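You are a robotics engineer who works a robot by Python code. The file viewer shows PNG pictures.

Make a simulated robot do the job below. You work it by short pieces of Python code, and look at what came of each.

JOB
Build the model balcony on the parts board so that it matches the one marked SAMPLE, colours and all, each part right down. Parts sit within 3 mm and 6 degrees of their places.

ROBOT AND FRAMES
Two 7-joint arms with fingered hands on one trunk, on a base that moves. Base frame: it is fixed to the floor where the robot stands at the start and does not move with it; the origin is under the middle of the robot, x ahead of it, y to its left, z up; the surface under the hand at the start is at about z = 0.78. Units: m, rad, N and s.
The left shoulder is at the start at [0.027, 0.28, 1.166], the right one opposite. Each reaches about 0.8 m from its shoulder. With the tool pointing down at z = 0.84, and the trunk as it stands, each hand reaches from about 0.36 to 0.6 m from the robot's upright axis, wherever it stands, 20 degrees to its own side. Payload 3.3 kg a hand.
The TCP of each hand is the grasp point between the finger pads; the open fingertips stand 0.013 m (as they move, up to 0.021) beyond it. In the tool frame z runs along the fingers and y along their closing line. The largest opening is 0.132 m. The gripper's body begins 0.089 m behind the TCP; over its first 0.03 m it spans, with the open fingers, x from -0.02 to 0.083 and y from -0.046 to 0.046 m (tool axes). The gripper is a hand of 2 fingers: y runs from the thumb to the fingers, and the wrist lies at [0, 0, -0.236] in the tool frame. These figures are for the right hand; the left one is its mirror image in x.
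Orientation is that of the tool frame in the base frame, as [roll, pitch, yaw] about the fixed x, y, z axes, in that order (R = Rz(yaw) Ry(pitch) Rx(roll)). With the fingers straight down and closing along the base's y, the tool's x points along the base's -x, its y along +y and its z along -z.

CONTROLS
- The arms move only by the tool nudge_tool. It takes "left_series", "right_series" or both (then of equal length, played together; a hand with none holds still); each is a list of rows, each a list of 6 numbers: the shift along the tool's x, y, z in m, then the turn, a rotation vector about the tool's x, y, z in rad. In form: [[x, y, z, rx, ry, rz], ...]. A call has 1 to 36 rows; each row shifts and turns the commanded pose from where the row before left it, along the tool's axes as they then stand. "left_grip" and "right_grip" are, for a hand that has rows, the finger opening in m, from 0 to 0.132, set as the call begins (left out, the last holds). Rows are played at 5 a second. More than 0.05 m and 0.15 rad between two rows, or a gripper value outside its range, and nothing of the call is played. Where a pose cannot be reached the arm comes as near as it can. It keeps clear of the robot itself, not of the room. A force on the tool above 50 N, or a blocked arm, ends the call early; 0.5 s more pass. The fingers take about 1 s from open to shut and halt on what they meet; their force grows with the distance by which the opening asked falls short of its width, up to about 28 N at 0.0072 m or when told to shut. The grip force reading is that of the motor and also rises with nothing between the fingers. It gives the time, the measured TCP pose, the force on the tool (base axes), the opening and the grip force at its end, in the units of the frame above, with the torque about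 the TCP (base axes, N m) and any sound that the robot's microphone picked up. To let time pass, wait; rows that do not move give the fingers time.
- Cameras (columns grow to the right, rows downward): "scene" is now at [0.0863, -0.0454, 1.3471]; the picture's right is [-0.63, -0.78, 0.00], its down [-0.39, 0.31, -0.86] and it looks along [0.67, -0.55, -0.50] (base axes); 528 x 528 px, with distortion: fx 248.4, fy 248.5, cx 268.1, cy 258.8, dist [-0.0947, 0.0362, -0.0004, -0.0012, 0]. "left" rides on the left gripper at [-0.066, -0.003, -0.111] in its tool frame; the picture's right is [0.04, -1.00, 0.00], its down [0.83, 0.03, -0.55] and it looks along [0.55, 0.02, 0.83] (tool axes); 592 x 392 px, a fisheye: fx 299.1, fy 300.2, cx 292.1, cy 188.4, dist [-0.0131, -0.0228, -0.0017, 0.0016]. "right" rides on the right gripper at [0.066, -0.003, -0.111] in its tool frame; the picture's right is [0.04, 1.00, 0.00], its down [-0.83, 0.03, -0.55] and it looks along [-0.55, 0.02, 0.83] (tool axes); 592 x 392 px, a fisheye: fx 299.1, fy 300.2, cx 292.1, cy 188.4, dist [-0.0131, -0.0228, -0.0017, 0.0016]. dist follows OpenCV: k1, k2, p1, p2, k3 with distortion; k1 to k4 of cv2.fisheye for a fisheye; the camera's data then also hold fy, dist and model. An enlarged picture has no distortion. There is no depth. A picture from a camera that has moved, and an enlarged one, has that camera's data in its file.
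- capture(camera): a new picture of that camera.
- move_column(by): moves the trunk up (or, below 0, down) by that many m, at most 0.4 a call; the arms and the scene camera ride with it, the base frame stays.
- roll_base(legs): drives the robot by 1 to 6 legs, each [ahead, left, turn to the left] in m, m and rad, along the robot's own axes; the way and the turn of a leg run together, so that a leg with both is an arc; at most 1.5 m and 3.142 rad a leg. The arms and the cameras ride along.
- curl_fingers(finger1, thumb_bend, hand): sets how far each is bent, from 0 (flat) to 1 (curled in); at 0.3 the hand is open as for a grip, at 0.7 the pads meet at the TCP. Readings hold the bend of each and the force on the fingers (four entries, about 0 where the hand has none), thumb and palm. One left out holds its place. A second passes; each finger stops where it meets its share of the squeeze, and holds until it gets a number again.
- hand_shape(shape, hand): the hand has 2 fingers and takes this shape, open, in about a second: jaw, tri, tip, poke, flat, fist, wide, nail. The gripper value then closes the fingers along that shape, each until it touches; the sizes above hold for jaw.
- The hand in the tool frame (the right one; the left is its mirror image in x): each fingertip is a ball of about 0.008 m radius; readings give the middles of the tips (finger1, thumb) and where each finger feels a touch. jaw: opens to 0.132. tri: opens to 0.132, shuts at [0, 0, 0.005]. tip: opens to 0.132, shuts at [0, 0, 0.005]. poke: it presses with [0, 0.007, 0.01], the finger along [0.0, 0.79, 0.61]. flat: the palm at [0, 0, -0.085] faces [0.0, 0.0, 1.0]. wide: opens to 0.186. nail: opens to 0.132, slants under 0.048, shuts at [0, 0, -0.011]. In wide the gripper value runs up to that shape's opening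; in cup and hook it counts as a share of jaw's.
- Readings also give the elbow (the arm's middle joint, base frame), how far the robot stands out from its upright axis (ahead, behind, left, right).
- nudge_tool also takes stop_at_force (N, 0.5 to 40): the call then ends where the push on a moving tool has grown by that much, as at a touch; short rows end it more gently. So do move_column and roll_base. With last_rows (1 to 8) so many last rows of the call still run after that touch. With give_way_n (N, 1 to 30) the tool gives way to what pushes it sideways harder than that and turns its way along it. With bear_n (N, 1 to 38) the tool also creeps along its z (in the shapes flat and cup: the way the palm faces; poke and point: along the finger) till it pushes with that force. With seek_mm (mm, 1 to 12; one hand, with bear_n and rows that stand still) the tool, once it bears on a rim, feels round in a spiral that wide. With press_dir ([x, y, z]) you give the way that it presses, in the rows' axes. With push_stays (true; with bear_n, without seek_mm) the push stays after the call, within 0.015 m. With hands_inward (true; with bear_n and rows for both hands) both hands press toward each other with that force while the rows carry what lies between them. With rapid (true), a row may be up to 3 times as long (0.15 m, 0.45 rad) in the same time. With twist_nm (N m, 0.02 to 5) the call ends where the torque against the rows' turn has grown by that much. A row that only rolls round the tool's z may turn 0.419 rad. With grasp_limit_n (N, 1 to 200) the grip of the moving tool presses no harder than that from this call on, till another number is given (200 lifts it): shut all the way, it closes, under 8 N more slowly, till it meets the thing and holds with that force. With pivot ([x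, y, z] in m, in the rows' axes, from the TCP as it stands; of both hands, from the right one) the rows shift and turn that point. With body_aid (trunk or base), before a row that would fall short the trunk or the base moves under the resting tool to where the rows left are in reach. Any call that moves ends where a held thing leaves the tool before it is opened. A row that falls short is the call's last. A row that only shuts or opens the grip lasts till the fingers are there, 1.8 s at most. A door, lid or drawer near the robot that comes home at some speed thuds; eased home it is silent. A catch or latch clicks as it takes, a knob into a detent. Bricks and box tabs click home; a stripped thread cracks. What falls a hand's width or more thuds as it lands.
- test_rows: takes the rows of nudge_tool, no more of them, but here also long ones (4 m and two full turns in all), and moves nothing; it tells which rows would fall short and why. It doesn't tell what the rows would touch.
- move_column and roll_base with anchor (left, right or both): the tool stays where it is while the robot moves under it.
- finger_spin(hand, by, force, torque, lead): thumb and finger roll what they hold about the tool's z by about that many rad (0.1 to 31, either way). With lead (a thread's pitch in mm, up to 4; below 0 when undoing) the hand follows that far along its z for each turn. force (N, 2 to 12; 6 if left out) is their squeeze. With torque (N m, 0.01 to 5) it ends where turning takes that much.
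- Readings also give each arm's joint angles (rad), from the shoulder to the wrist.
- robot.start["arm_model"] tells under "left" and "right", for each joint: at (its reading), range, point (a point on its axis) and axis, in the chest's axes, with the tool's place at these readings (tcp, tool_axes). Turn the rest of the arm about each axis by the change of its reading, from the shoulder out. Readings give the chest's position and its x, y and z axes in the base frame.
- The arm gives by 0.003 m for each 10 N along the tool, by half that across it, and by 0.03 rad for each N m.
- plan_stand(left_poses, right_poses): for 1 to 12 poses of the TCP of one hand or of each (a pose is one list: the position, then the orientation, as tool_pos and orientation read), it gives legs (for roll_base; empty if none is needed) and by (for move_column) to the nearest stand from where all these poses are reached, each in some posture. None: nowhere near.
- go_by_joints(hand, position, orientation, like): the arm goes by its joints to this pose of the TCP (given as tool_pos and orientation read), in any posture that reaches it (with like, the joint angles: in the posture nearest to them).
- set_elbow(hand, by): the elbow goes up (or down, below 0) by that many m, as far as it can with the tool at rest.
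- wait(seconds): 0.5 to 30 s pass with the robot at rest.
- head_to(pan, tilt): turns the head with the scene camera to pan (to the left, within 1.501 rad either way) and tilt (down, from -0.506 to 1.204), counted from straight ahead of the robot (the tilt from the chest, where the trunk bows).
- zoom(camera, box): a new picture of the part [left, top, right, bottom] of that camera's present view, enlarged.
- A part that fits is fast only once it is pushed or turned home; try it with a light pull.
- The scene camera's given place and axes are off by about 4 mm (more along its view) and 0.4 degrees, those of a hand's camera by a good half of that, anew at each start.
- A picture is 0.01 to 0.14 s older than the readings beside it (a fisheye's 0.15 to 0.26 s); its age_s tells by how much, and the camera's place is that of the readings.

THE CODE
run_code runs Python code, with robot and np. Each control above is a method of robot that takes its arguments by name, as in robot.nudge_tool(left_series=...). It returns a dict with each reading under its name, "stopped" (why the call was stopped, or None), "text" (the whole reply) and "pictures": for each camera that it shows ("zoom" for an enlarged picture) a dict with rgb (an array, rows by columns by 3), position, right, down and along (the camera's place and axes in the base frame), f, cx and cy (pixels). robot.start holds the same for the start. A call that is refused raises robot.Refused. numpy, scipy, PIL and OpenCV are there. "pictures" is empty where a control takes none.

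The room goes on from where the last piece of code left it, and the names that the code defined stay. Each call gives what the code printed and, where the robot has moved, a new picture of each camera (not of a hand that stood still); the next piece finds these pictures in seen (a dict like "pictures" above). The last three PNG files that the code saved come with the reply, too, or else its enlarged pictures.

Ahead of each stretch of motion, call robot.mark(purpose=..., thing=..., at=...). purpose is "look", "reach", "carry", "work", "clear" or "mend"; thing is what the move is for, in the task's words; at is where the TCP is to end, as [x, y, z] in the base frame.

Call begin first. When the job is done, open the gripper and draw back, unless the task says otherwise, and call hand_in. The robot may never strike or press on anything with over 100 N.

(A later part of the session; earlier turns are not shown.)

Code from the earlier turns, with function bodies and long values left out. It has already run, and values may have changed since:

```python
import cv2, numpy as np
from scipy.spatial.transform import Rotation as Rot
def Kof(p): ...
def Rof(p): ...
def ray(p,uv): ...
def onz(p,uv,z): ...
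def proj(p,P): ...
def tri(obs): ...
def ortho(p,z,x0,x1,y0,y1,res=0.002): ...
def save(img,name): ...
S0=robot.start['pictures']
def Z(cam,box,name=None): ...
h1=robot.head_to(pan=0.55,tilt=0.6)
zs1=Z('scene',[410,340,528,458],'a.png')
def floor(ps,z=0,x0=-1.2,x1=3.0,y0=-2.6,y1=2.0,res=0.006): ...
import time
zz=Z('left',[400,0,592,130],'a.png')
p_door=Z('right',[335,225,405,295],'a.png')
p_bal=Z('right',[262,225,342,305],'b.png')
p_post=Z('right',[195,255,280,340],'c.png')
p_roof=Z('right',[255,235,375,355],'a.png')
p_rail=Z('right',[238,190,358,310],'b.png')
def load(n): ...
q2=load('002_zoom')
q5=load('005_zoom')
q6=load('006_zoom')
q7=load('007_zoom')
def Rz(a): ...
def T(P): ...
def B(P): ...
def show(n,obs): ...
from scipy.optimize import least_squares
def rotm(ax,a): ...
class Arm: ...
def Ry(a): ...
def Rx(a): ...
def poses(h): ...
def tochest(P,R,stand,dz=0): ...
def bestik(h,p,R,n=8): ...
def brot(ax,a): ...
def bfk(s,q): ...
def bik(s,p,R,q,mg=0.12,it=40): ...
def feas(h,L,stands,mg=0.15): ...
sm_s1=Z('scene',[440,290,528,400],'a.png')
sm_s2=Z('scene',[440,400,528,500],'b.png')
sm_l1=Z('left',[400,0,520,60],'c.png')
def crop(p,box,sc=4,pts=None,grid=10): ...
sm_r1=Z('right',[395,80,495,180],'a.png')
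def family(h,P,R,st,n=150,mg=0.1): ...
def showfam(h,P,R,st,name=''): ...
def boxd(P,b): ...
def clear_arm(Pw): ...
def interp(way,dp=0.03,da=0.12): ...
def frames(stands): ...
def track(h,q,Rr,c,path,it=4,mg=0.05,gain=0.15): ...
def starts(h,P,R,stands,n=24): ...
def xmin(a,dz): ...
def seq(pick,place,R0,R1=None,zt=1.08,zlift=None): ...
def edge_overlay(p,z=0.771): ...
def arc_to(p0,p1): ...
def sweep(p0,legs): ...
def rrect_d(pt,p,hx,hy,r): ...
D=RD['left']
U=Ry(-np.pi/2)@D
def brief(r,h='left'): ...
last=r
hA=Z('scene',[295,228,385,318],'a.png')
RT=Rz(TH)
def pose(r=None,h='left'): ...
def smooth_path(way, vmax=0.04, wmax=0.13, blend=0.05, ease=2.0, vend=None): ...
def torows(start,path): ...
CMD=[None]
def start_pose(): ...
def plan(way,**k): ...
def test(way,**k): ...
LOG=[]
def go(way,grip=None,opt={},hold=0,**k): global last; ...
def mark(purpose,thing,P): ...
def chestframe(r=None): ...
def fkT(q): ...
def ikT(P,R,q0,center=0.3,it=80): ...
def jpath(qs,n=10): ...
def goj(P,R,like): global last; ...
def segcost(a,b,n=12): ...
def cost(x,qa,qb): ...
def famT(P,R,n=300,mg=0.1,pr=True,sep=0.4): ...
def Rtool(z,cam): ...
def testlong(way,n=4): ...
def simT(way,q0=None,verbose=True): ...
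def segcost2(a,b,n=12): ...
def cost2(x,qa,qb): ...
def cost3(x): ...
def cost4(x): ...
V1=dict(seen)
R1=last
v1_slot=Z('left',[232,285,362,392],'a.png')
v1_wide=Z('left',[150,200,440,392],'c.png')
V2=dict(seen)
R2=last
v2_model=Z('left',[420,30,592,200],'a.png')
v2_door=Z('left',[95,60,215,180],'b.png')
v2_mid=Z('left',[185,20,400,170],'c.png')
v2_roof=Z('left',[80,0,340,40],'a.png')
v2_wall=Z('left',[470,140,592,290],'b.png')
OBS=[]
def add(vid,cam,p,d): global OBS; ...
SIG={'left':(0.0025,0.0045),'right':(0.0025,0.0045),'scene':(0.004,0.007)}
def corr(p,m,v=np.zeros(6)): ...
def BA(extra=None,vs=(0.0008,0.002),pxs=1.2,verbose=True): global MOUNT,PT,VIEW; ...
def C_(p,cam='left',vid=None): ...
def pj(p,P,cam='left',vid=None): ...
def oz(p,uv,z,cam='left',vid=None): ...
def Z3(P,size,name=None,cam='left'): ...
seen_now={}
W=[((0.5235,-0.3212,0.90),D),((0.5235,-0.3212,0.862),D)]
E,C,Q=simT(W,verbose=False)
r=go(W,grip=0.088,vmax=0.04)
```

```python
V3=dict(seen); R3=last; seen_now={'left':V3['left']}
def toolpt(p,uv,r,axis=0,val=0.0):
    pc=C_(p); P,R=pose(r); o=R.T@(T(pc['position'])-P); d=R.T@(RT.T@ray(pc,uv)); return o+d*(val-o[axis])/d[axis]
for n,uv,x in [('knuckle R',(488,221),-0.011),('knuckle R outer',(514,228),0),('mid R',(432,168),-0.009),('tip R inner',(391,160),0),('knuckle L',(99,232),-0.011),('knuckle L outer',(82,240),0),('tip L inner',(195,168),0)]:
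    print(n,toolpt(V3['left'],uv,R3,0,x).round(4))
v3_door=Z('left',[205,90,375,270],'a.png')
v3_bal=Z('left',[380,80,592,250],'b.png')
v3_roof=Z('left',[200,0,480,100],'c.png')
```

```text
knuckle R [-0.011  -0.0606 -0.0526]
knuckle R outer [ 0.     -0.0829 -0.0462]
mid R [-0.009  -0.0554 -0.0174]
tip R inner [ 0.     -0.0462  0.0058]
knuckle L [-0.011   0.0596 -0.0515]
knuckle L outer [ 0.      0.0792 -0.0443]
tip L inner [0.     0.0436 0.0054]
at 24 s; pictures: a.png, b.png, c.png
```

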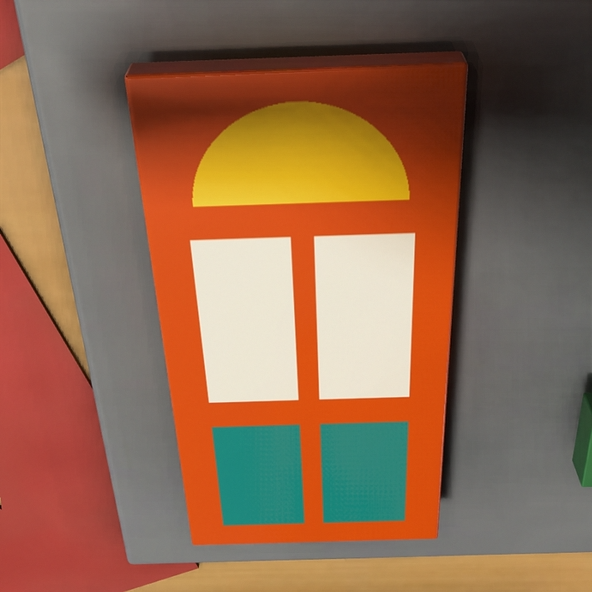

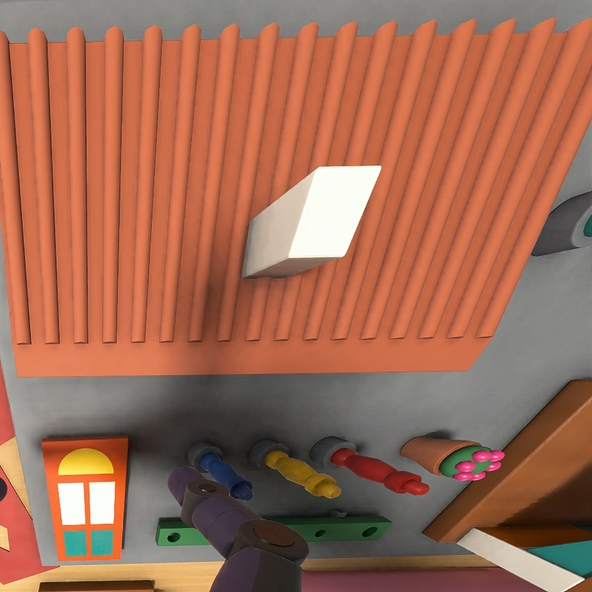

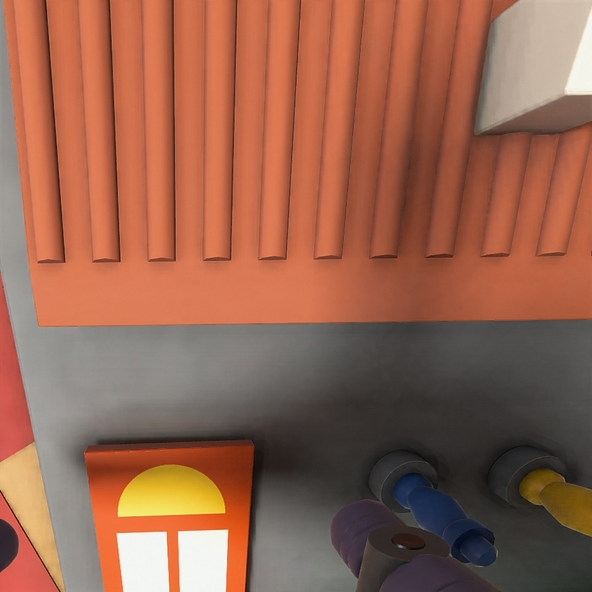

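```python
OBS=[o for o in OBS if (o[0],o[3]) not in [('R0','flBL'),('H1','sA')]]
add('L3','left',v3_door,{'dTL':(125,77),'dTR':(467,63.5),'dBL':(192.5,543.5),'dBR':(438.5,539),'dw1':(190.5,240),'dw2':(415,233),'dw3':(208.5,402.5),'dw4':(410,397.5)})
add('L2','left',v2_door,{'dw1':(212,274.5),'dw2':(359,269),'dw3':(261,401.5),'dw4':(397,397.5)})
add('R0','right',p_door,{'dw1':(320,386),'dw2':(180,356),'dw3':(382,295),'dw4':(239,263)})
add('L3','left',v3_bal,{'chTLf':(318,167),'chTRf':(381,166),'chTLb':(288,258),'chTRb':(343,257),'rfBL':(17,376),'rfBR':(468,371),'r1':(173.5,538),'r4':(320,533),'r5':(369,531)})
add('L3','left',v3_roof,{'rfBL':(37,326),'bB':(486,553)})
def extra(X,m):
    e=[]
    def level(ns,s=0.0003):
        ns=[n for n in ns if n in X]
        if len(ns)>1:
            z=np.array([X[n][2] for n in ns]); e.extend((z-z.mean())/s)
    level(['dTL','dTR','dBL','dBR','dw1','dw2','dw3','dw4']); level(['r1','r2','r3','r4','r5']); level(['bB','bY','bR']); level(['postA','postB'])
    level(['wLfi','wLbi','wRfi','wRbi','gLf','gRf','gLb','gRb','wLfo','wLbo','wRfo','wRbo']); level(['h1','h2','h3','h4','h5','flFL','flFR']); level(['chTLf','chTRf','chTLb','chTRb']); level(['rfBL','rfBR'])
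    return np.array(e)
BA(extra)
for n in PT:
    if n[0]!='s': print(n,PT[n].round(4))
for uv in [(125,77),(467,63.5),(192.5,543.5),(438.5,539)]: print(oz(v3_door,uv,PT['dTL'][2],vid='L3'))
# thickness from the top end face
for zb in (0.796,0.798,0.80): print(zb,pj(v3_door,np.r_[PT['dTR'][:2],zb],vid='L3'),pj(v2_door,np.r_[PT['dTR'][:2],zb],vid='L2'))
save(np.hstack([crop(v3_door,(420,30,500,110),5),crop(v2_door,(320,110,400,190),5)]),'a.png')
```

```text
rms px 0.7303428927189409 extra rms 0.34491299951243326
left [ 0.5  0.6  2.1 -3.3  1.2  1.5]
right [ 0.2 -0.6  0.5 -3.   2.3  1.9]
scene [-4.2 -0.3 -5.2  6.8  3.6 10.9]
   H0 [-0.2  0.   0.1 -0.2 -0.4  0.2]
   H1 [-0.  -0.1 -0.2  0.4  0.8 -0.7]
   H2 [ 0.1  0.1 -0.   0.3 -0.   1.2]
   L0 [-0.1 -0.1  0.3  0.1 -2.  -0.2]
   L1 [ 0.6 -0.1  0.2 -0.6 -0.1 -1.4]
   L2 [-0.4 -0.5  1.   0.8  1.3  1.1]
   L3 [-0.1  0.8 -1.4 -0.9  1.   0.8]
   R0 [ 0.  -0.1  0.1 -0.6  0.4  0.4]
bad [('L2', 'flFL', [2.1, 3.2])]
bB [ 0.5134 -0.4158  0.8569]
bR [ 0.5118 -0.5157  0.8572]
bY [ 0.5124 -0.4663  0.8573]
baseFL [ 0.5573 -0.6622  0.8039]
boardFR [ 0.6997 -0.9674  0.7875]
cardR [ 0.8514 -1.0154  0.781 ]
chTLb [ 0.6121 -0.3965  0.8573]
chTLf [ 0.6318 -0.3972  0.8573]
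chTRb [ 0.6116 -0.4159  0.8573]
chTRf [ 0.6312 -0.4164  0.8574]
dBR [ 0.4081 -0.3521  0.8059]
dTL [ 0.5328 -0.2889  0.8057]
dTR [ 0.5326 -0.3524  0.8056]
dw1 [ 0.498  -0.2973  0.8059]
dw2 [ 0.4978 -0.3437  0.8058]
dw3 [ 0.4555 -0.297   0.8059]
dw4 [ 0.455  -0.3436  0.806 ]
flBL [ 0.4154 -0.674   0.88  ]
flFL [ 0.5097 -0.6752  0.8776]
gLf [ 0.4362 -0.7583  1.0043]
gRb [ 0.4164 -0.813   1.0044]
h1 [ 0.4942 -0.6954  0.8781]
h3 [ 0.4936 -0.7856  0.8781]
h4 [ 0.4934 -0.8306  0.8781]
postA [ 0.6323 -0.576   0.9359]
postB [ 0.6325 -0.6262  0.9358]
r1 [ 0.4375 -0.4004  0.8076]
r2 [ 0.4372 -0.4455  0.8075]
r3 [ 0.4369 -0.4904  0.8075]
r4 [ 0.4368 -0.5354  0.8075]
r5 [ 0.4368 -0.5804  0.8075]
rfBL [ 0.5774 -0.2871  0.8334]
rfBR [ 0.5709 -0.5236  0.8334]
wLbi [ 0.4165 -0.7531  1.0045]
wLbo [ 0.4174 -0.6758  1.0044]
wLfi [ 0.4363 -0.7526  1.0043]
wLfo [ 0.4367 -0.6761  1.0044]
wRbi [ 0.4163 -0.8184  1.0044]
wRbo [ 0.4155 -0.8952  1.0044]
wRfi [ 0.4357 -0.8188  1.0043]
wRfo [ 0.435  -0.897   1.0044]
[ 0.5328 -0.2889  0.8057]
[ 0.5327 -0.3524  0.8057]
[ 0.4089 -0.2882  0.8057]
[ 0.4078 -0.3522  0.8057]
0.796 [459.5189  47.9262] [364.1769 142.2471]
0.798 [461.0091  51.0849] [361.4502 143.418 ]
0.8 [462.5276  54.3033] [358.6927 144.602 ]
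at 24 s; pictures: a.png
```

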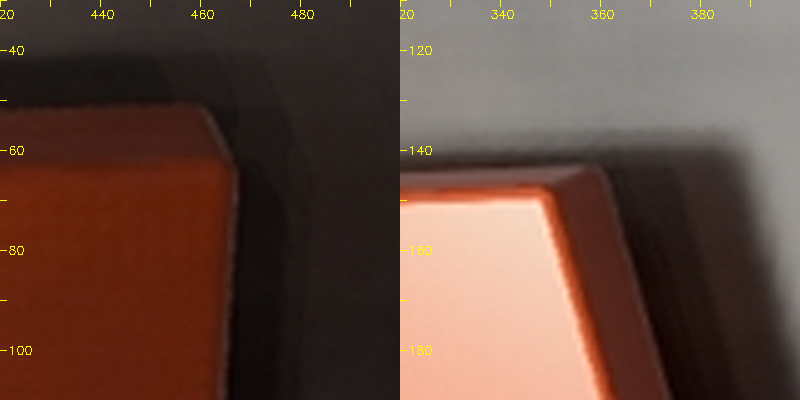

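```python
YAW=-0.005; DB=Rz(YAW)@D
mark('reach','door on the parts board',(0.522,-0.3205,0.806))
r=go([((0.522,-0.3205,0.806),DB)],vmax=0.02)
V4={'left':robot.capture(camera='left')['pictures']['left']}; R4=last; seen_now={'left':V4['left']}
v4_door=Z('left',[150,110,440,392],'a.png')
print(r['left_fingertips'])
```

```text
t 25.6 stopped None | T [ 0.5219 -0.3193  0.8083] F [-0.1, 0.5, -0.6] tq [0.0, 0.02, 0.03] w 0.0843 gf 0.2
   q [2.283, 1.503, 1.74, 1.124, 0.771, 0.384, -1.232] elbow [ 0.385 -0.419  1.225] base [-0.1855 -0.4078] -89.12
   err mm [-0.1  1.2  2.3] rot mrad [-2.6 -3.   2. ] rows 5
    ["left joints allow a turn about the tool's z of: [1.745, -4.363]"]
[[0.0, 0.0518, 0.0053], [-0.0002, -0.0534, 0.0045]]
at 26 s; pictures: scene, left, a.png
```

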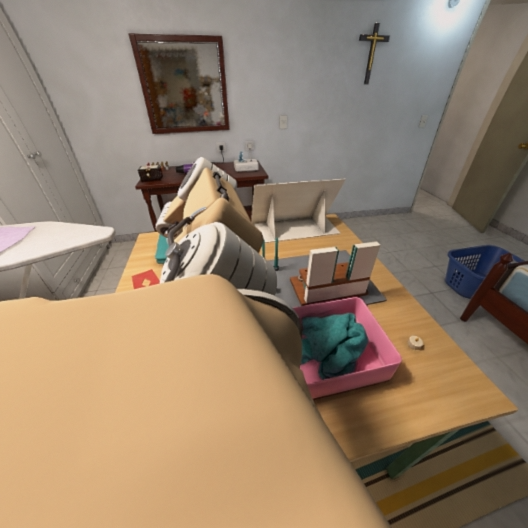

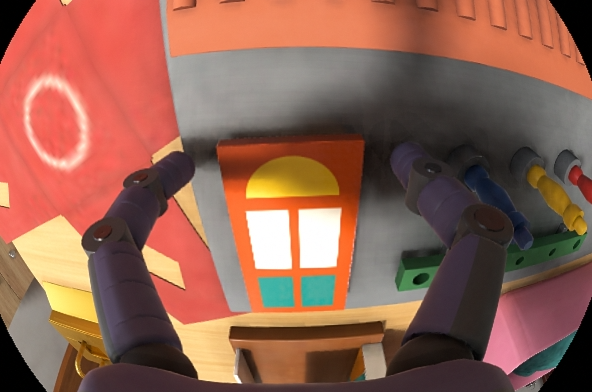

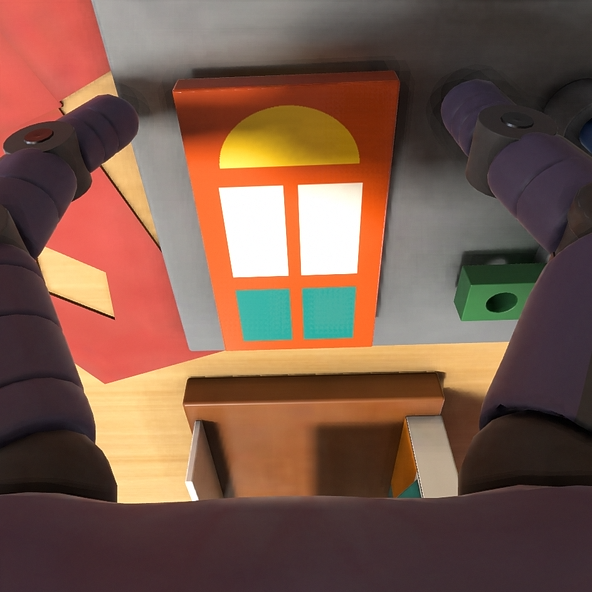

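```python
add('L4','left',v4_door,{'dTL':(173.5,92),'dTR':(399,81.5),'dBL':(225,350),'dBR':(373,345.5),'dw1':(218.5,187),'dw2':(363,182.5),'dw3':(232,277),'dw4':(357,273.5)})
add('L3','left',v3_door,{'dBL':(192.5,543.5)})
BA(extra)
def truepose(vid,r):
    # tool pose corrected by the view's offset
    p=[o[2] for o in OBS if o[0]==vid][0]; P,R=pose(r)
    a=C_(p); b=C_(p,vid=vid); Ra=RT.T@Rof(a); Rb=RT.T@Rof(b); dR=Rb@Ra.T
    return T(b['position'])+dR@(P-T(a['position'])),dR@R
Pt,Rt=truepose('L4',R4); print('true tool',Pt,Rot.from_matrix(Rt@DB.T).as_rotvec())
for n in ['dTL','dTR','dBL','dBR']: print(n,PT[n],'tool',Rt.T@(PT[n]-Pt))
def tool2pix(p,X,r):
    P,R=pose(r); return pj(p,np.array(X)@R.T+P)
im=v4_door['rgb'].copy()
for tip in R4['left_fingertips']:
    for a in np.linspace(0,2*np.pi,24):
        cam=np.array([-0.066,-0.003,-0.111]); d=np.array(tip)-cam; d/=np.linalg.norm(d); e1=np.cross(d,[0,1,0]);e1/=np.linalg.norm(e1);e2=np.cross(d,e1)
        u,v=tool2pix(v4_door,np.array(tip)+0.008*(np.cos(a)*e1+np.sin(a)*e2),R4); cv2.circle(im,(int(round(u)),int(round(v))),1,(0,255,0),-1)
save(crop(im,(40,40,560,200),2.5),'a.png')
```

```text
rms px 0.7229237012899292 extra rms 0.33918513102976183
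left [ 0.4  0.7  1.9 -4.   1.3  1.6]
right [ 0.4 -0.7  0.5 -2.5  2.5  2. ]
scene [-4.2 -0.3 -5.4  6.3  3.2 10.8]
   H0 [-0.2  0.   0.1 -0.2 -0.2  0.1]
   H1 [-0.1 -0.1 -0.2  0.4  0.3 -0.6]
   H2 [ 0.1  0.1 -0.   0.3  0.2  1.2]
   L0 [-0.1 -0.1  0.4 -0.  -2.3 -0.3]
   L1 [ 0.7 -0.   0.2 -0.5 -0.  -1.5]
   L2 [-0.5 -0.9  1.5  1.2  1.2  1.2]
   L3 [-0.3  0.4 -0.8 -0.5  0.7  0.8]
   L4 [ 0.3  0.6 -0.8 -0.9  0.5  0.1]
   R0 [ 0.  -0.1  0.  -0.5  0.5  0.4]
bad [('L2', 'flFL', [2.1, 3.2])]
true tool [ 0.5218 -0.3196  0.8094] [-0.003  -0.0021  0.0022]
dTL [ 0.5327 -0.2886  0.805 ] tool [-0.0108  0.0311  0.0043]
dTR [ 0.5326 -0.3521  0.8049] tool [-0.0109 -0.0324  0.0046]
dBL [ 0.4088 -0.2878  0.8051] tool [0.1131 0.0315 0.0039]
dBR [ 0.408  -0.3518  0.8052] tool [ 0.1137 -0.0325  0.0041]
at 26 s; pictures: a.png
```

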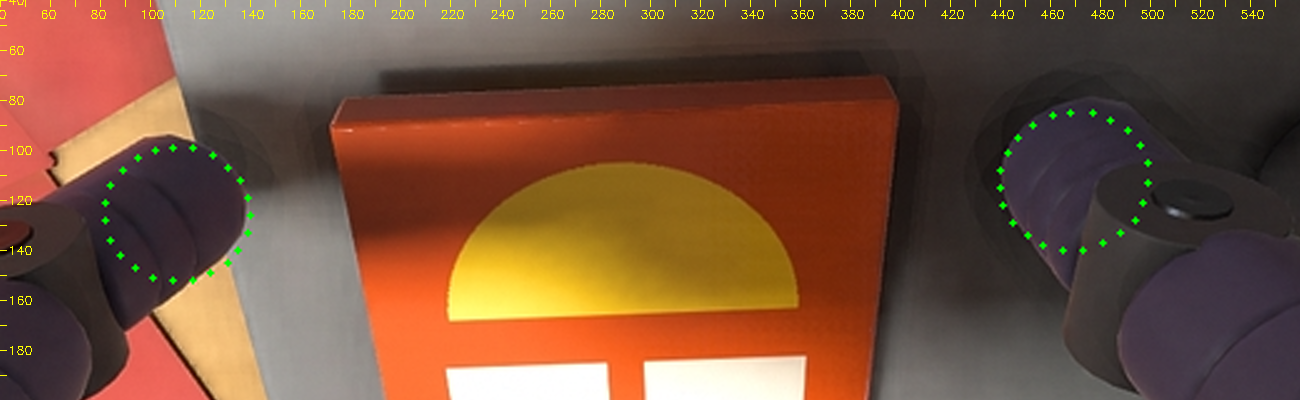

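```python
def nudge(dP,n=1,grip=None,opt={},rv=None,hold=0,quiet=False):
    # shift in T axes from the commanded pose
    global last
    P,R=start_pose(); rv=np.zeros(3) if rv is None else np.array(rv,float)
    path=[(P+np.array(dP,float)*k/n,Rot.from_rotvec(rv*k/n).as_matrix()@R) for k in range(1,n+1)]
    rows=torows((P,R),path)+[[0.0]*6]*hold; kw=dict(opt)
    if grip is not None: kw['left_grip']=float(grip)
    P0=pose()[0]
    r=robot.nudge_tool(left_series=rows,**kw); last=r
    CMD[0]=path[-1] if r['stopped'] is None and not any(x in opt for x in('bear_n','give_way_n','seek_mm')) else None
    if not quiet:
        brief(r); print('   moved mm',((pose()[0]-P0)*1000).round(1))
        ex=[l for l in r['text'].split('\n') if not l.startswith(('left_','right_','clock','trunk','robot x','stands','chest','head','left joints'))]
        if ex: print('   ',ex)
    LOG.append(r); return r
r=nudge((0,0,-0.0035))
print(r['left_fingertips'])
if 0.8035<pose()[0][2]<0.8062:
    r=nudge((0,0,0),grip=0.0,opt=dict(grasp_limit_n=20)); print(r['left_fingertips'],r['left_finger forces'])
```

```text
t 26.7 stopped None | T [ 0.523  -0.3187  0.8031] F [-0.3, 0.0, 1.0] tq [0.01, -0.05, -0.02] w 0.0843 gf 0.1
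   q [2.29, 1.517, 1.754, 1.11, 0.75, 0.391, -1.239] elbow [ 0.387 -0.419  1.221] base [-0.1855 -0.4078] -89.12
   moved mm [ 1.1  0.6 -5.2]
[[0.0, 0.0518, 0.0053], [-0.0002, -0.0534, 0.0045]]
at 27 s; pictures: scene, left
```

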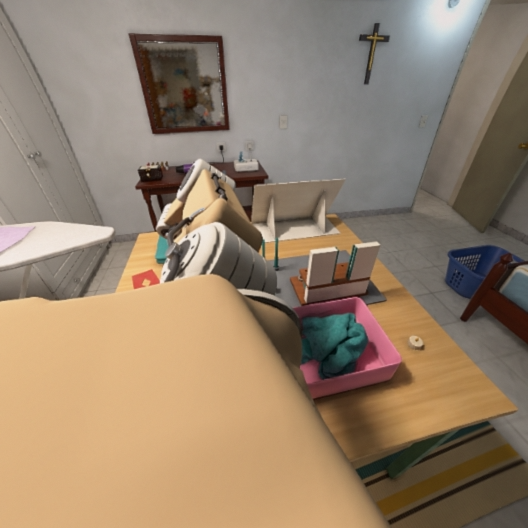

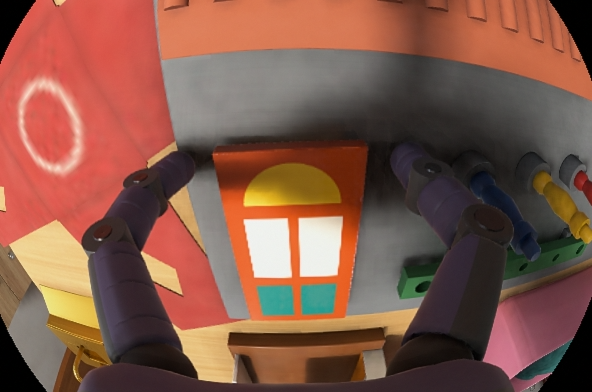

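```python
def subpix(p,uv,w=8):
    g=cv2.cvtColor(p['rgb'],cv2.COLOR_RGB2GRAY).astype(np.float32)
    c=np.array(uv,np.float32).reshape(-1,1,2).copy()
    cv2.cornerSubPix(g,c,(w,w),(-1,-1),(3,50,0.01)); return c.reshape(-1,2).astype(float)
def pnp_tool(p,Xobj,uv,r,R0,t0):
    # pose of an object in the tool frame
    P,R=pose(r); pc=C_(p)
    def f(x):
        X=np.array(Xobj)@(Rot.from_rotvec(x[3:]).as_matrix()@R0).T+t0+x[:3]
        return (proj(pc,B(X@R.T+P))-np.array(uv)).ravel()
    s=least_squares(f,np.zeros(6),x_scale=0.001); return t0+s.x[:3],Rot.from_rotvec(s.x[3:]).as_matrix()@R0,np.abs(s.fun).max()
# door model: origin top-end centre at mid thickness, axes as tool axes at the grasp
dn=['dTL','dTR','dBL','dBR','dw1','dw2','dw3','dw4']
o_=(PT['dTL']+PT['dTR'])/2-np.array([0,0,0.004]); ax_=(PT['dBL']+PT['dBR'])/2-(PT['dTL']+PT['dTR'])/2; yaw_=np.arctan2(-ax_[1],-ax_[0]); Rd=Rz(yaw_)@D
DM={n:Rd.T@(PT[n]-o_) for n in dn}; print(yaw_,{n:v.round(4) for n,v in DM.items()})
v5=Z('left',[190,130,400,340],'a.png')
uv=np.array([pj(v5,PT[n]) for n in dn]); uv2=subpix(v5,uv,9); print(np.c_[uv,uv2].round(1))
t_,R_,e=pnp_tool(v5,[DM[n] for n in dn[2:]],uv2[2:],last,np.eye(3),np.array([-0.01,0,0.005])); print(t_,Rot.from_matrix(R_).as_rotvec(),e)
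save(crop(v5,(0,0,592,592),1.5,uv2,grid=50),'a.png')
```

```text
-0.004321767274189042 {'dTL': array([ 0.0001,  0.0317, -0.004 ]), 'dTR': array([-0.0001, -0.0317, -0.004 ]), 'dBL': array([ 0.1239,  0.032 , -0.0042]), 'dBR': array([ 0.1245, -0.032 , -0.0042]), 'dw1': array([ 0.0347,  0.0233, -0.0042]), 'dw2': array([ 0.0348, -0.0232, -0.0042]), 'dw3': array([ 0.0774,  0.0235, -0.0043]), 'dw4': array([ 0.0776, -0.0232, -0.0043])}
[[ 96.4  75.4  87.5  72.3]
 [476.8  58.9 475.6  52.9]
 [183.8 499.4 178.6 499.4]
 [429.  493.8 426.7 494.3]
 [172.9 234.1 167.4 233.8]
 [414.1 226.  411.9 225.5]
 [196.5 380.6 192.8 382.3]
 [403.7 375.1 401.5 375.7]]
[-0.011  -0.001   0.0004] [-0.0053 -0.0021  0.0037] 0.9077792388939656
at 27 s; pictures: a.png
```

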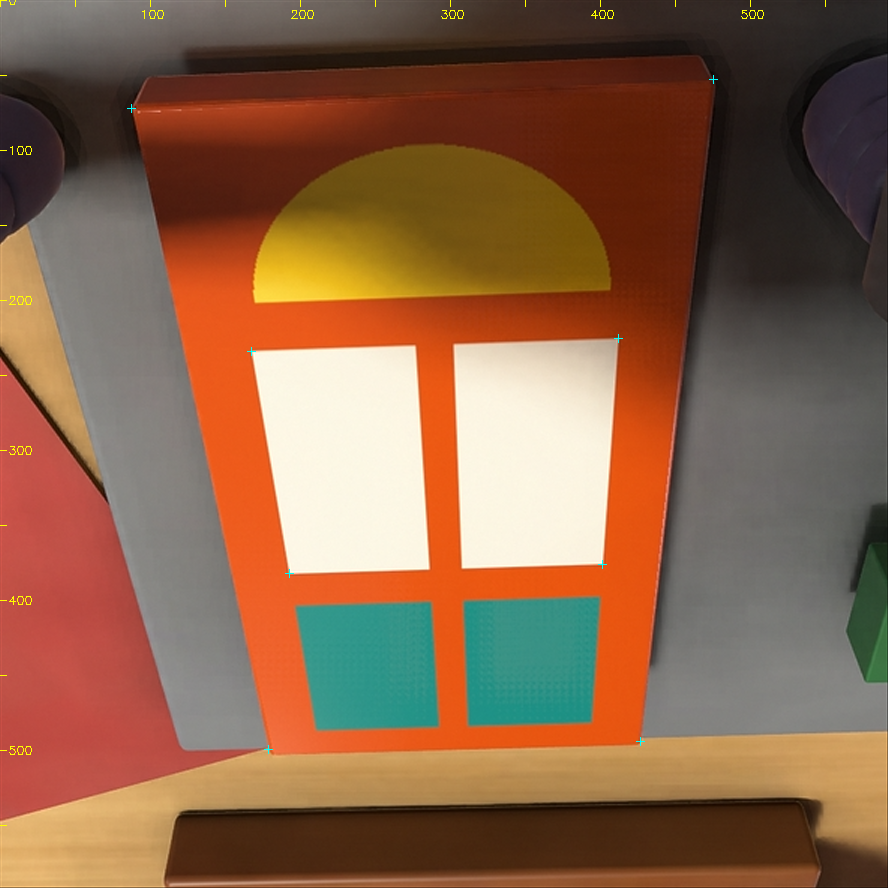

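```python
uvm=[(90,75),(475,56),(179.5,503),(427,497),(168,234),(412,225.5),(193,382.5),(402,376)]
t_,R_,e=pnp_tool(v5,[DM[n] for n in dn],uvm,last,np.eye(3),np.array([-0.01,0,0.005])); print(t_,Rot.from_matrix(R_).as_rotvec(),e)
c_=robot.capture(camera='left'); print(c_.keys()); print(c_['text'][:400]); print(c_['pictures']['left']['position'],v5['position'],v4_door['position'],V4['left']['position'],seen['left']['position'],last['pictures']['left']['position'] if 'left' in last['pictures'] else None, v4_door['age_s'])
print(open('now.json').read()[:1500])
```

```text
[-0.0105 -0.001   0.0012] [-0.0086  0.0078  0.002 ] 1.2245230969434573
dict_keys(['stopped', 'text', 'taken', 'pictures'])
taken
[ 0.8477 -0.3007  0.9154] [ 0.8477 -0.3007  0.9154] [ 0.8469 -0.3009  0.9191] [ 0.8469 -0.3009  0.9191] [ 0.8477 -0.3007  0.9154] None 0.173
{"scene": "pics/095_scene", "right": "pics/095_right", "left": "pics/095_left"}
at 27 s; pictures: none, as the robot has not moved
```

```python
P0_,R0_=pose(robot.start); p_=S0['left']
MT=R0_.T@(T(p_['position'])-P0_); MR=R0_.T@RT.T@Rof(p_); print(MT,'\n',MR)
def picpose(p):
    Rc=RT.T@Rof(p); R=Rc@MR.T; return T(p['position'])-R@MT,R
def truepose(vid):
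    p=[o[2] for o in OBS if o[0]==vid][0]; return picpose(corr(p,VIEW[vid]))
def tool2pix(p,X):
    P,R=picpose(p); return pj(p,np.array(X)@R.T+P)
def pnp_tool(p,Xobj,uv,R0,t0):
    def f(x):
        X=np.array(Xobj)@(Rot.from_rotvec(x[3:]).as_matrix()@R0).T+t0+x[:3]
        return (tool2pix(p,X)-np.array(uv)).ravel()
    s=least_squares(f,np.zeros(6),x_scale=0.001); return t0+s.x[:3],Rot.from_rotvec(s.x[3:]).as_matrix()@R0,np.abs(s.fun).max()
def toolpt(p,uv,axis=0,val=0.0):
    pc=C_(p); P,R=picpose(p); o=R.T@(T(pc['position'])-P); d=R.T@(RT.T@ray(pc,uv)); return o+d*(val-o[axis])/d[axis]
for n,p in [('v1',v1_slot),('v2',v2_mid),('v3',v3_door),('v4',v4_door),('v5',v5)]: print(n,picpose(p)[0])
print('true L4',truepose('L4')[0])
uv4=[o[4] for n in dn for o in OBS if o[0]=='L4' and o[3]==n]
for p,uv in [(v4_door,uv4),(v5,uvm)]:
    t_,R_,e=pnp_tool(p,[DM[n] for n in dn],uv,np.eye(3),np.array([-0.01,0,0.005])); print(t_,Rot.from_matrix(R_).as_rotvec(),e)
```

```text
[-0.0673 -0.0015 -0.1112] 
 [[ 0.0436  0.8331  0.5515]
 [-0.999   0.0352  0.0258]
 [ 0.0021 -0.5521  0.8338]]
v1 [ 0.4282 -0.79    1.1319]
v2 [ 0.5143 -0.5006  1.0112]
v3 [ 0.5228 -0.3224  0.8633]
v4 [ 0.5207 -0.3212  0.8079]
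v5 [ 0.5217 -0.3211  0.804 ]
true L4 [ 0.5206 -0.3216  0.8089]
[-0.0119  0.0012  0.0083] [-0.0078  0.0007  0.0021] 0.8332595048059659
[-0.0118  0.0014  0.002 ] [-0.01    0.0065  0.0027] 1.2245230959178741
at 27 s; pictures: none, as the robot has not moved
```

```python
prs=[(robot.start,S0['left']),(h1,sm_l1),(R1,V1['left']),(R2,V2['left']),(R3,V3['left']),(last,v5)]
MT=np.mean([pose(r)[1].T@(T(p['position'])-pose(r)[0]) for r,p in prs],0); MR=Rot.from_matrix([pose(r)[1].T@RT.T@Rof(p) for r,p in prs]).mean().as_matrix(); print(MT,'\n',MR)
MT=np.clip(MT,np.array([-0.066,-0.003,-0.111])-0.0003,np.array([-0.066,-0.003,-0.111])+0.0003)
OBS=[o for o in OBS if o[0]!='L4']
add('L5','left',v5,dict(zip(dn,uvm)))
BA(extra); print(truepose('L5')[0],[PT[n] for n in dn[:4]])
t_,R_,e=pnp_tool(v5,[DM[n] for n in dn],uvm,np.eye(3),np.array([-0.01,0,0.005])); print(t_,Rot.from_matrix(R_).as_rotvec(),e)
def rest(s=0.5): time.sleep(s)
dz=float(np.clip(0.005-t_[2],0.002,0.0035)); print(dz)
r=nudge((0,0,dz),hold=1)
r=nudge((0,0,0),grip=0.0,opt=dict(grasp_limit_n=20)); print(r['left_fingertips'],r['left_finger forces'])
```

```text
[-0.0663 -0.0022 -0.1112] 
 [[ 0.0412  0.8325  0.5525]
 [-0.9992  0.0342  0.0229]
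 [ 0.0001 -0.553   0.8332]]
rms px 0.7184869275782942 extra rms 0.3346202618012126
left [ 0.6  0.7  2.1 -2.5  1.2  1.6]
right [ 0.3 -0.6  0.6 -3.5  2.3  2. ]
scene [-4.2 -0.2 -5.2  7.2  3.4 11. ]
   H0 [-0.2  0.1  0.1 -0.3 -0.5  0.4]
   H1 [ 0.  -0.1 -0.2  0.5  0.8 -0.9]
   H2 [ 0.1  0.1 -0.   0.3 -0.   1.2]
   L0 [-0.1 -0.1  0.3 -0.  -2.1 -0.4]
   L1 [ 0.6 -0.1  0.2 -0.6 -0.1 -1.4]
   L2 [-0.6 -0.7  0.7  0.9  1.   1.1]
   L3 [-0.3  0.6 -1.9 -1.1  0.5  0.7]
   L5 [0.5 0.3 0.4 0.4 0.8 0.3]
   R0 [ 0.  -0.1  0.1 -0.7  0.4  0.4]
bad [('L2', 'flFL', [2.1, 3.2])]
[ 0.5224 -0.3201  0.8037] [array([ 0.5331, -0.2886,  0.8057]), array([ 0.5332, -0.3522,  0.8055]), array([ 0.4094, -0.2878,  0.8058]), array([ 0.4085, -0.3518,  0.8058])]
[-0.0108 -0.0003  0.0022] [-0.0081  0.0063  0.0003] 1.224523091464988
0.0027997453671843348
t 27.2 stopped None | T [ 0.5221 -0.3196  0.8066] F [0.0, -0.3, 0.0] tq [0.03, 0.0, 0.0] w 0.0843 gf 0.0
   q [2.285, 1.506, 1.745, 1.115, 0.763, 0.389, -1.23] elbow [ 0.387 -0.422  1.225] base [-0.1855 -0.4078] -89.12
   moved mm [-0.9 -1.   3.5]
t 29.6 stopped None | T [ 0.5222 -0.3197  0.8064] F [0.7, -0.5, 0.2] tq [0.0, -0.03, 0.02] w 0.058 gf 19.8
   q [2.285, 1.508, 1.747, 1.114, 0.763, 0.389, -1.23] elbow [ 0.387 -0.422  1.225] base [-0.1855 -0.4078] -89.12
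   moved mm [ 0.  -0.1 -0.2]
[[-0.0007, 0.0285, 0.0045], [0.0, -0.0473, 0.0047]] [18.5, 0.0, 0.1, 0.0, 18.6, 0.0]
at 30 s; pictures: scene, left
```

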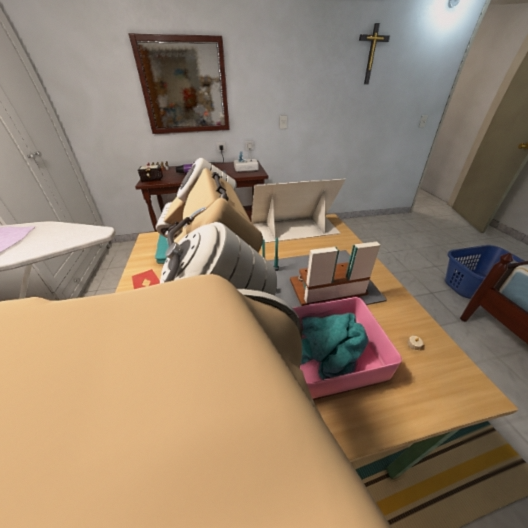

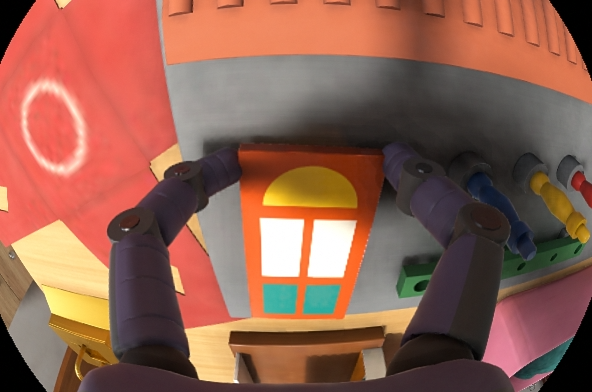

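```python
v6=Z('left',[190,120,420,350],'a.png'); print(last['text'])
```

```text
clock: 29.6
left_tool_pos: [0.784, -0.2818, 0.8064]
left_orientation: [-3.141, 0.003, 2.886]
left_ft_force: [0.7, -0.5, 0.2]
left_mean force: [-0.07, 0.0, 0.2]
left_torque: [0.0, -0.03, 0.02]
left_gripper_width: 0.058
left_grasp_force: 19.8
left_shape: jaw
left_bend: [0.58, 0.47]
left_finger forces: [18.5, 0.0, 0.1, 0.0, 18.6, 0.0]
left_fingertips: [[-0.0007, 0.0285, 0.0045], [0.0, -0.0473, 0.0047]]
left_touch: [[-0.0004, 0.023, 0.0054], [0.0005, -0.0405, 0.0053]]
left_joint angles: [2.285, 1.508, 1.747, 1.114, 0.763, 0.389, -1.23]
left_elbow: [0.6275, -0.3472, 1.2252]
right_tool_pos: [-0.4524, -0.3778, 1.2063]
right_orientation: [-3.14, 0.002, 1.334]
right_ft_force: [0.2, -0.2, -0.6]
right_mean force: [0.15, -0.14, -0.04]
right_torque: [0.01, 0.02, 0.0]
right_gripper_width: 0.1317
right_grasp_force: 0.1
right_shape: jaw
right_bend: [0.3, 0.3]
right_finger forces: [0.1, 0.0, 0.0, 0.0, 0.0, 0.0]
right_fingertips: [[0.0001, 0.074, 0.0061], [-0.0001, -0.0739, 0.0045]]
right_joint angles: [-0.161, 2.583, 0.246, 1.606, -1.452, 0.974, 0.326]
right_elbow: [-0.3603, -0.1836, 1.4726]
left joints allow a turn about the tool's z of: [1.745, -4.363]
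trunk travel left (down, up): [-0.515, 0.245]
robot x, y, heading: [0.0765, -0.1923, -1.805]
stands out: [0.348, 0.313, 0.802, 0.554]
chest position: [0.0633, -0.1853, 1.2342]
chest axes: [[-0.2336, -0.9723, -0.0115], [0.9722, -0.2338, 0.0095], [-0.0119, -0.009, 0.9999]]
head pan, tilt: [1.347, 0.648]
at 30 s; pictures: a.png
```

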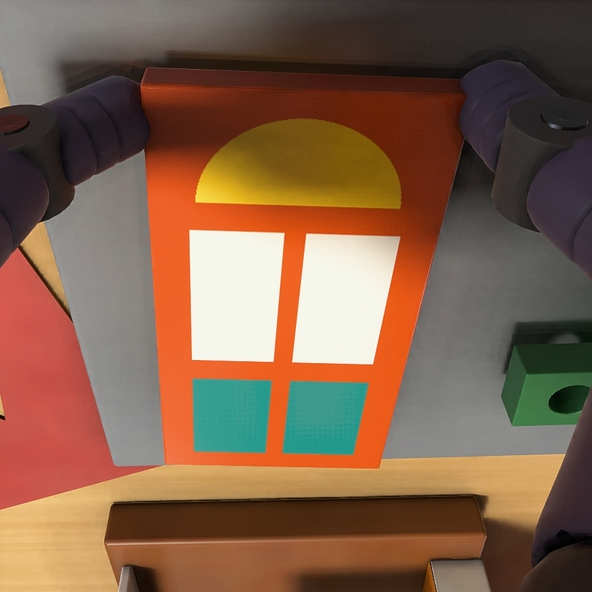

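```python
uv6=[(140.5,83),(464,94),(164.5,463.5),(379,467.5),(189,230),(400.5,237),(192.5,359.5),(374,364)]
t_,R_,e=pnp_tool(v6,[DM[n] for n in dn],uv6,np.eye(3),np.array([-0.01,0,0.005])); print(t_,Rot.from_matrix(R_).as_rotvec(),e)
for tip in last['left_touch']: print('touch in door frame',R_.T@(np.array(tip)-t_))
for a in (robot.start,R2,R3,R4,last): print(a['left_bend'],a['left_fingertips'])
```

```text
[-0.0072 -0.0101  0.0059] [-0.0019  0.0151  0.078 ] 3.717968351344439
touch in door frame [ 0.0093  0.0325 -0.0003]
touch in door frame [ 0.0053 -0.0309 -0.0006]
[0.3, 0.3] [[-0.0005, 0.0745, 0.0049], [-0.0003, -0.0747, 0.0047]]
[0.3, 0.3] [[-0.0005, 0.0745, 0.0049], [-0.0003, -0.0747, 0.0047]]
[0.43, 0.45] [[0.0, 0.0518, 0.0053], [-0.0002, -0.0534, 0.0045]]
[0.43, 0.45] [[0.0, 0.0518, 0.0053], [-0.0002, -0.0534, 0.0045]]
[0.58, 0.47] [[-0.0007, 0.0285, 0.0045], [0.0, -0.0473, 0.0047]]
at 30 s; pictures: none, as the robot has not moved
```

```python
DH=(t_.copy(),R_.copy())
mark('carry','door',(0.426,-0.776,1.135))
r=go([((0.522,-0.3225,0.91),DB)],vmax=0.025); print(r['left_fingertips'],r['left_touch'])
```

```text
t 31.5 stopped None | T [ 0.5231 -0.3236  0.9106] F [-0.5, 0.2, -0.2] tq [0.01, -0.02, -0.02] w 0.0579 gf 20.2
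   q [2.311, 1.306, 1.326, 1.241, 1.183, 0.316, -1.08] elbow [ 0.381 -0.456  1.272] base [-0.1855 -0.4078] -89.12
   err mm [ 1.1 -1.1  0.6] rot mrad [-0.6 -5.  -2. ] rows 7
    ["left joints allow a turn about the tool's z of: [1.92, -4.363]"]
[[-0.0007, 0.0285, 0.0045], [0.0, -0.0473, 0.0047]] [[0.0007, 0.0234, 0.0053], [-0.0002, -0.0407, 0.0048]]
at 31 s; pictures: scene, left
```

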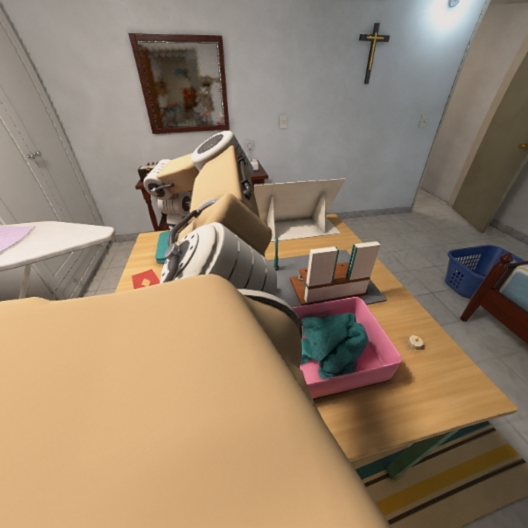

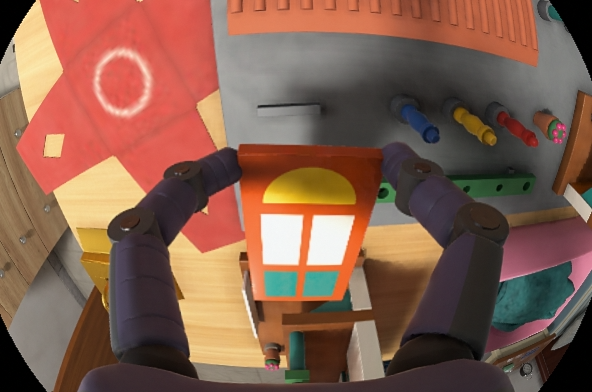

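```python
V7=dict(seen)
v7=Z('left',[190,120,420,350],'a.png')
pred=tool2pix(v7,np.array([DM[n] for n in dn])@(Rot.from_rotvec((0,-0.11,0)).as_matrix()@DH[1]).T+DH[0]); print(pred.round(1))
print(subpix(v7,pred,8).round(1))
v7b=Z('left',[380,0,592,200],'b.png')
v7c=Z('left',[225,285,385,392],'c.png')
```

```text
[[140.9  88.3]
 [467.   95.8]
 [171.  424.1]
 [373.2 427.3]
 [190.1 219.4]
 [393.8 223.9]
 [194.3 334.4]
 [367.  337.8]]
[[139.1  83.8]
 [463.4  99.3]
 [171.9 418.6]
 [371.4 420.1]
 [189.5 221. ]
 [395.8 224.9]
 [194.6 332.4]
 [367.3 334.3]]
at 31 s; pictures: a.png, b.png, c.png
```

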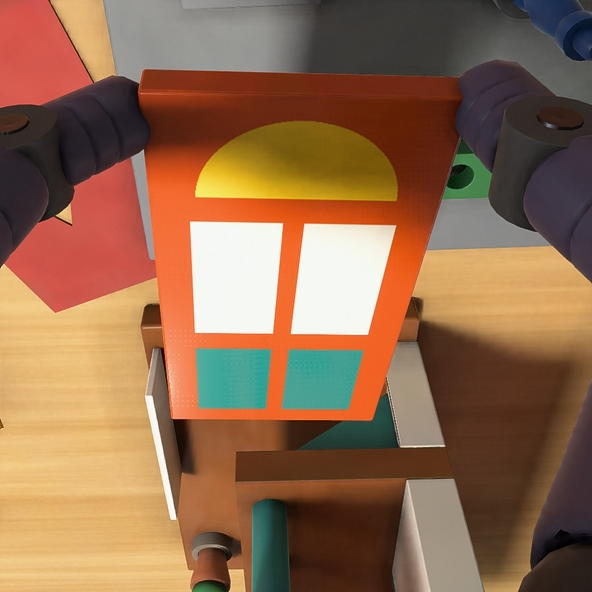

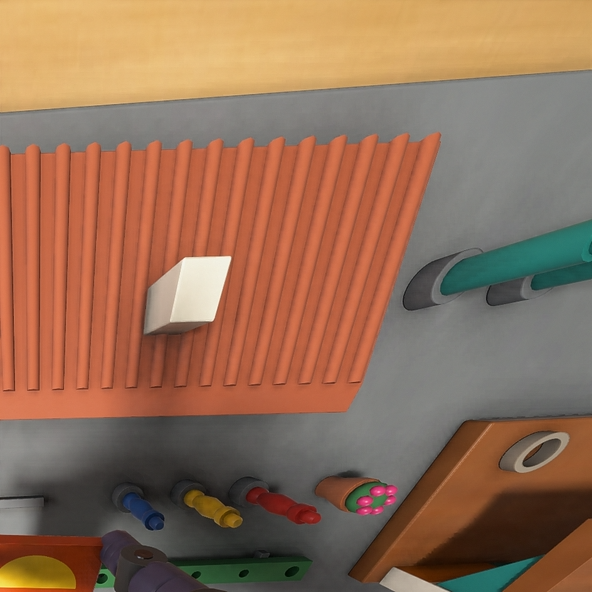

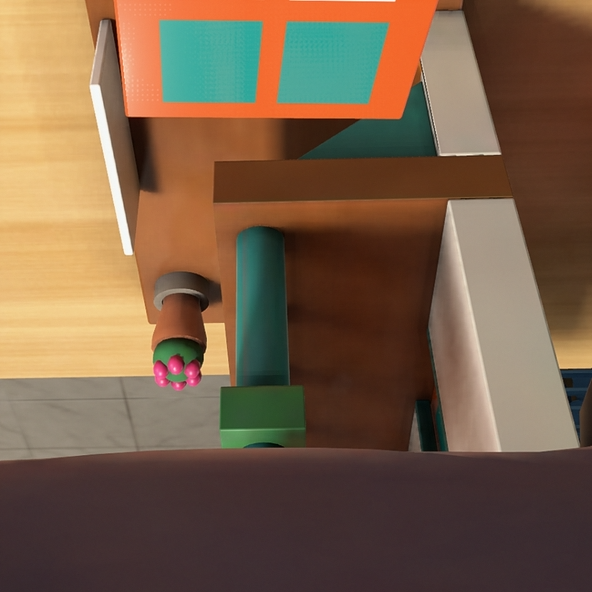

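```python
uv7=[(138.5,92),(461,101),(171.5,419),(372,420),(190,221.5),(395.5,225),(194.5,332.5),(367,334.5)]
t_,R_,e=pnp_tool(v7,[DM[n] for n in dn],uv7,DH[1],DH[0]); print(t_,Rot.from_matrix(R_).as_rotvec(),e); DH=(t_.copy(),R_.copy())
slot=np.mean([PT[n] for n in ['wLfi','wLbi','wRfi','wRbi']],0); print('slot',slot)
UB=Rz(-0.007)@U
def tool_for(Pobj,Robj,H):
    R=Robj@H[1].T; return np.array(Pobj)-R@H[0],R
Pu,Ru=tool_for(slot+np.array([0,0,0.1245+0.014]),UB,DH); Pi,Ri=tool_for(slot+np.array([0,0,0.02]),UB,DH)
print(Pu,Pi)
rv=Rot.from_matrix(Ru@DB.T).as_rotvec()
W=[((0.515,-0.42,1.02),Rot.from_rotvec(rv*0.15).as_matrix()@DB),((0.47,-0.62,1.15),Rot.from_rotvec(rv*0.55).as_matrix()@DB),(Pu+np.array([0,0.02,0.018]),Rot.from_rotvec(rv*0.95).as_matrix()@DB),(Pu,Ru)]
E,C,Q=simT(W+[(Pi,Ri)],verbose=False); print(E.max(),C.min(),Q[-1].round(2))
testlong(W+[(Pi,Ri)],n=5)
rows,path=plan(W,vmax=0.035,wmax=0.10,blend=0.04); print(len(rows))
for P,R in path:
    c=np.array([P+R@(DH[0]+DH[1]@np.array([0.1245,y,0])) for y in (-0.032,0.032)]); print(P.round(3),c.mean(0).round(3),round(min(boxd(c,((0.415,0.437),(-0.9,-0.675),(0.77,1.005))).min(),boxd(c,((0.1,0.35),(-0.40,-0.29),(0.77,1.04))).min()),3))
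```

```text
[-0.0062 -0.0096  0.006 ] [-0.0056 -0.1157  0.0725] 3.934305417312771
slot [ 0.4265 -0.7857  1.0043]
[ 0.4199 -0.7765  1.1366] [ 0.4199 -0.7765  1.0181]
8.89625779850488e-06 0.09365885809721407 [ 0.6  -0.28  0.56  1.62  1.06  0.13  1.03]
   every row is in reach
20
[ 0.522 -0.329  0.917] [ 0.405 -0.329  0.895] 0.052
[ 0.52  -0.344  0.935] [ 0.404 -0.345  0.909] 0.052
[ 0.519 -0.367  0.96 ] [ 0.404 -0.368  0.928] 0.052
[ 0.517 -0.39   0.986] [ 0.404 -0.391  0.948] 0.057
[ 0.515 -0.413  1.011] [ 0.404 -0.415  0.967] 0.057
[ 0.51  -0.44   1.032] [ 0.403 -0.441  0.981] 0.056
[ 0.504 -0.468  1.051] [ 0.402 -0.47   0.991] 0.066
[ 0.498 -0.496  1.069] [ 0.401 -0.499  1.001] 0.085
[ 0.492 -0.524  1.088] [ 0.4   -0.527  1.012] 0.109
[ 0.485 -0.553  1.106] [ 0.4   -0.556  1.023] 0.09
[ 0.479 -0.581  1.125] [ 0.401 -0.585  1.035] 0.067
[ 0.472 -0.61   1.141] [ 0.402 -0.615  1.045] 0.05
[ 0.464 -0.637  1.15 ] [ 0.404 -0.642  1.047] 0.043
[ 0.455 -0.66   1.151] [ 0.406 -0.666  1.043] 0.039
[ 0.447 -0.683  1.152] [ 0.408 -0.69   1.04 ] 0.035
[ 0.438 -0.706  1.153] [ 0.411 -0.714  1.038] 0.033
[ 0.43  -0.729  1.154] [ 0.414 -0.737  1.036] 0.031
[ 0.423 -0.753  1.151] [ 0.418 -0.761  1.032] 0.027
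[ 0.42  -0.769  1.143] [ 0.423 -0.778  1.025] 0.02
[ 0.42  -0.776  1.137] [ 0.426 -0.786  1.018] 0.013
at 31 s; pictures: scene
```

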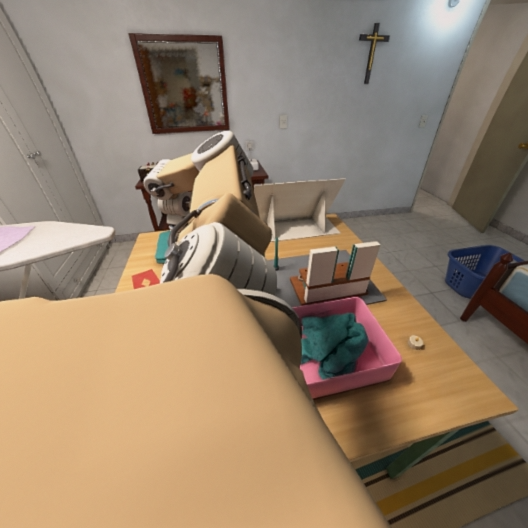

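```python
mark('carry','door',Pu)
r=go(W,vmax=0.035,wmax=0.10,blend=0.04); print(r['left_fingertips'],r['left_touch'])
```

```text
t 35.5 stopped stopped in row 18 (right hand): the arm was blocked; the commanded pose is now the measured one | T [ 0.4358 -0.7123  1.1522] F [0.2, 0.3, 0.1] tq [0.0, 0.01, 0.03] w 0.0578 gf 19.9
   q [1.131, -0.368, 0.813, 2.11, 1.066, -0.101, 0.133] elbow [ 0.012 -0.686  1.129] base [-0.1856 -0.4078] -89.12
   err mm [16.  64.2 15.6] rot mrad [  5.5 244.4  -4.1] rows 20
    ["left hand out of reach, approached as far as the arm can: row 17 (row 17: the arm would meet the robot's body; short by 0.013 m and 0.052 rad)", "left joints allow a turn about the tool's z of: [3.142, -2.793]", 'the left upper arm leant on something, up to 25 N', 'stops so far: 1', 'stopped in row 18 (right hand): the arm was blocked; the commanded pose is now the measured one']
[[-0.0007, 0.0285, 0.0045], [0.0004, -0.0456, 0.005]] [[0.0002, 0.0232, 0.0054], [0.0001, -0.0409, 0.0043]]
at 35 s; pictures: scene, left
```

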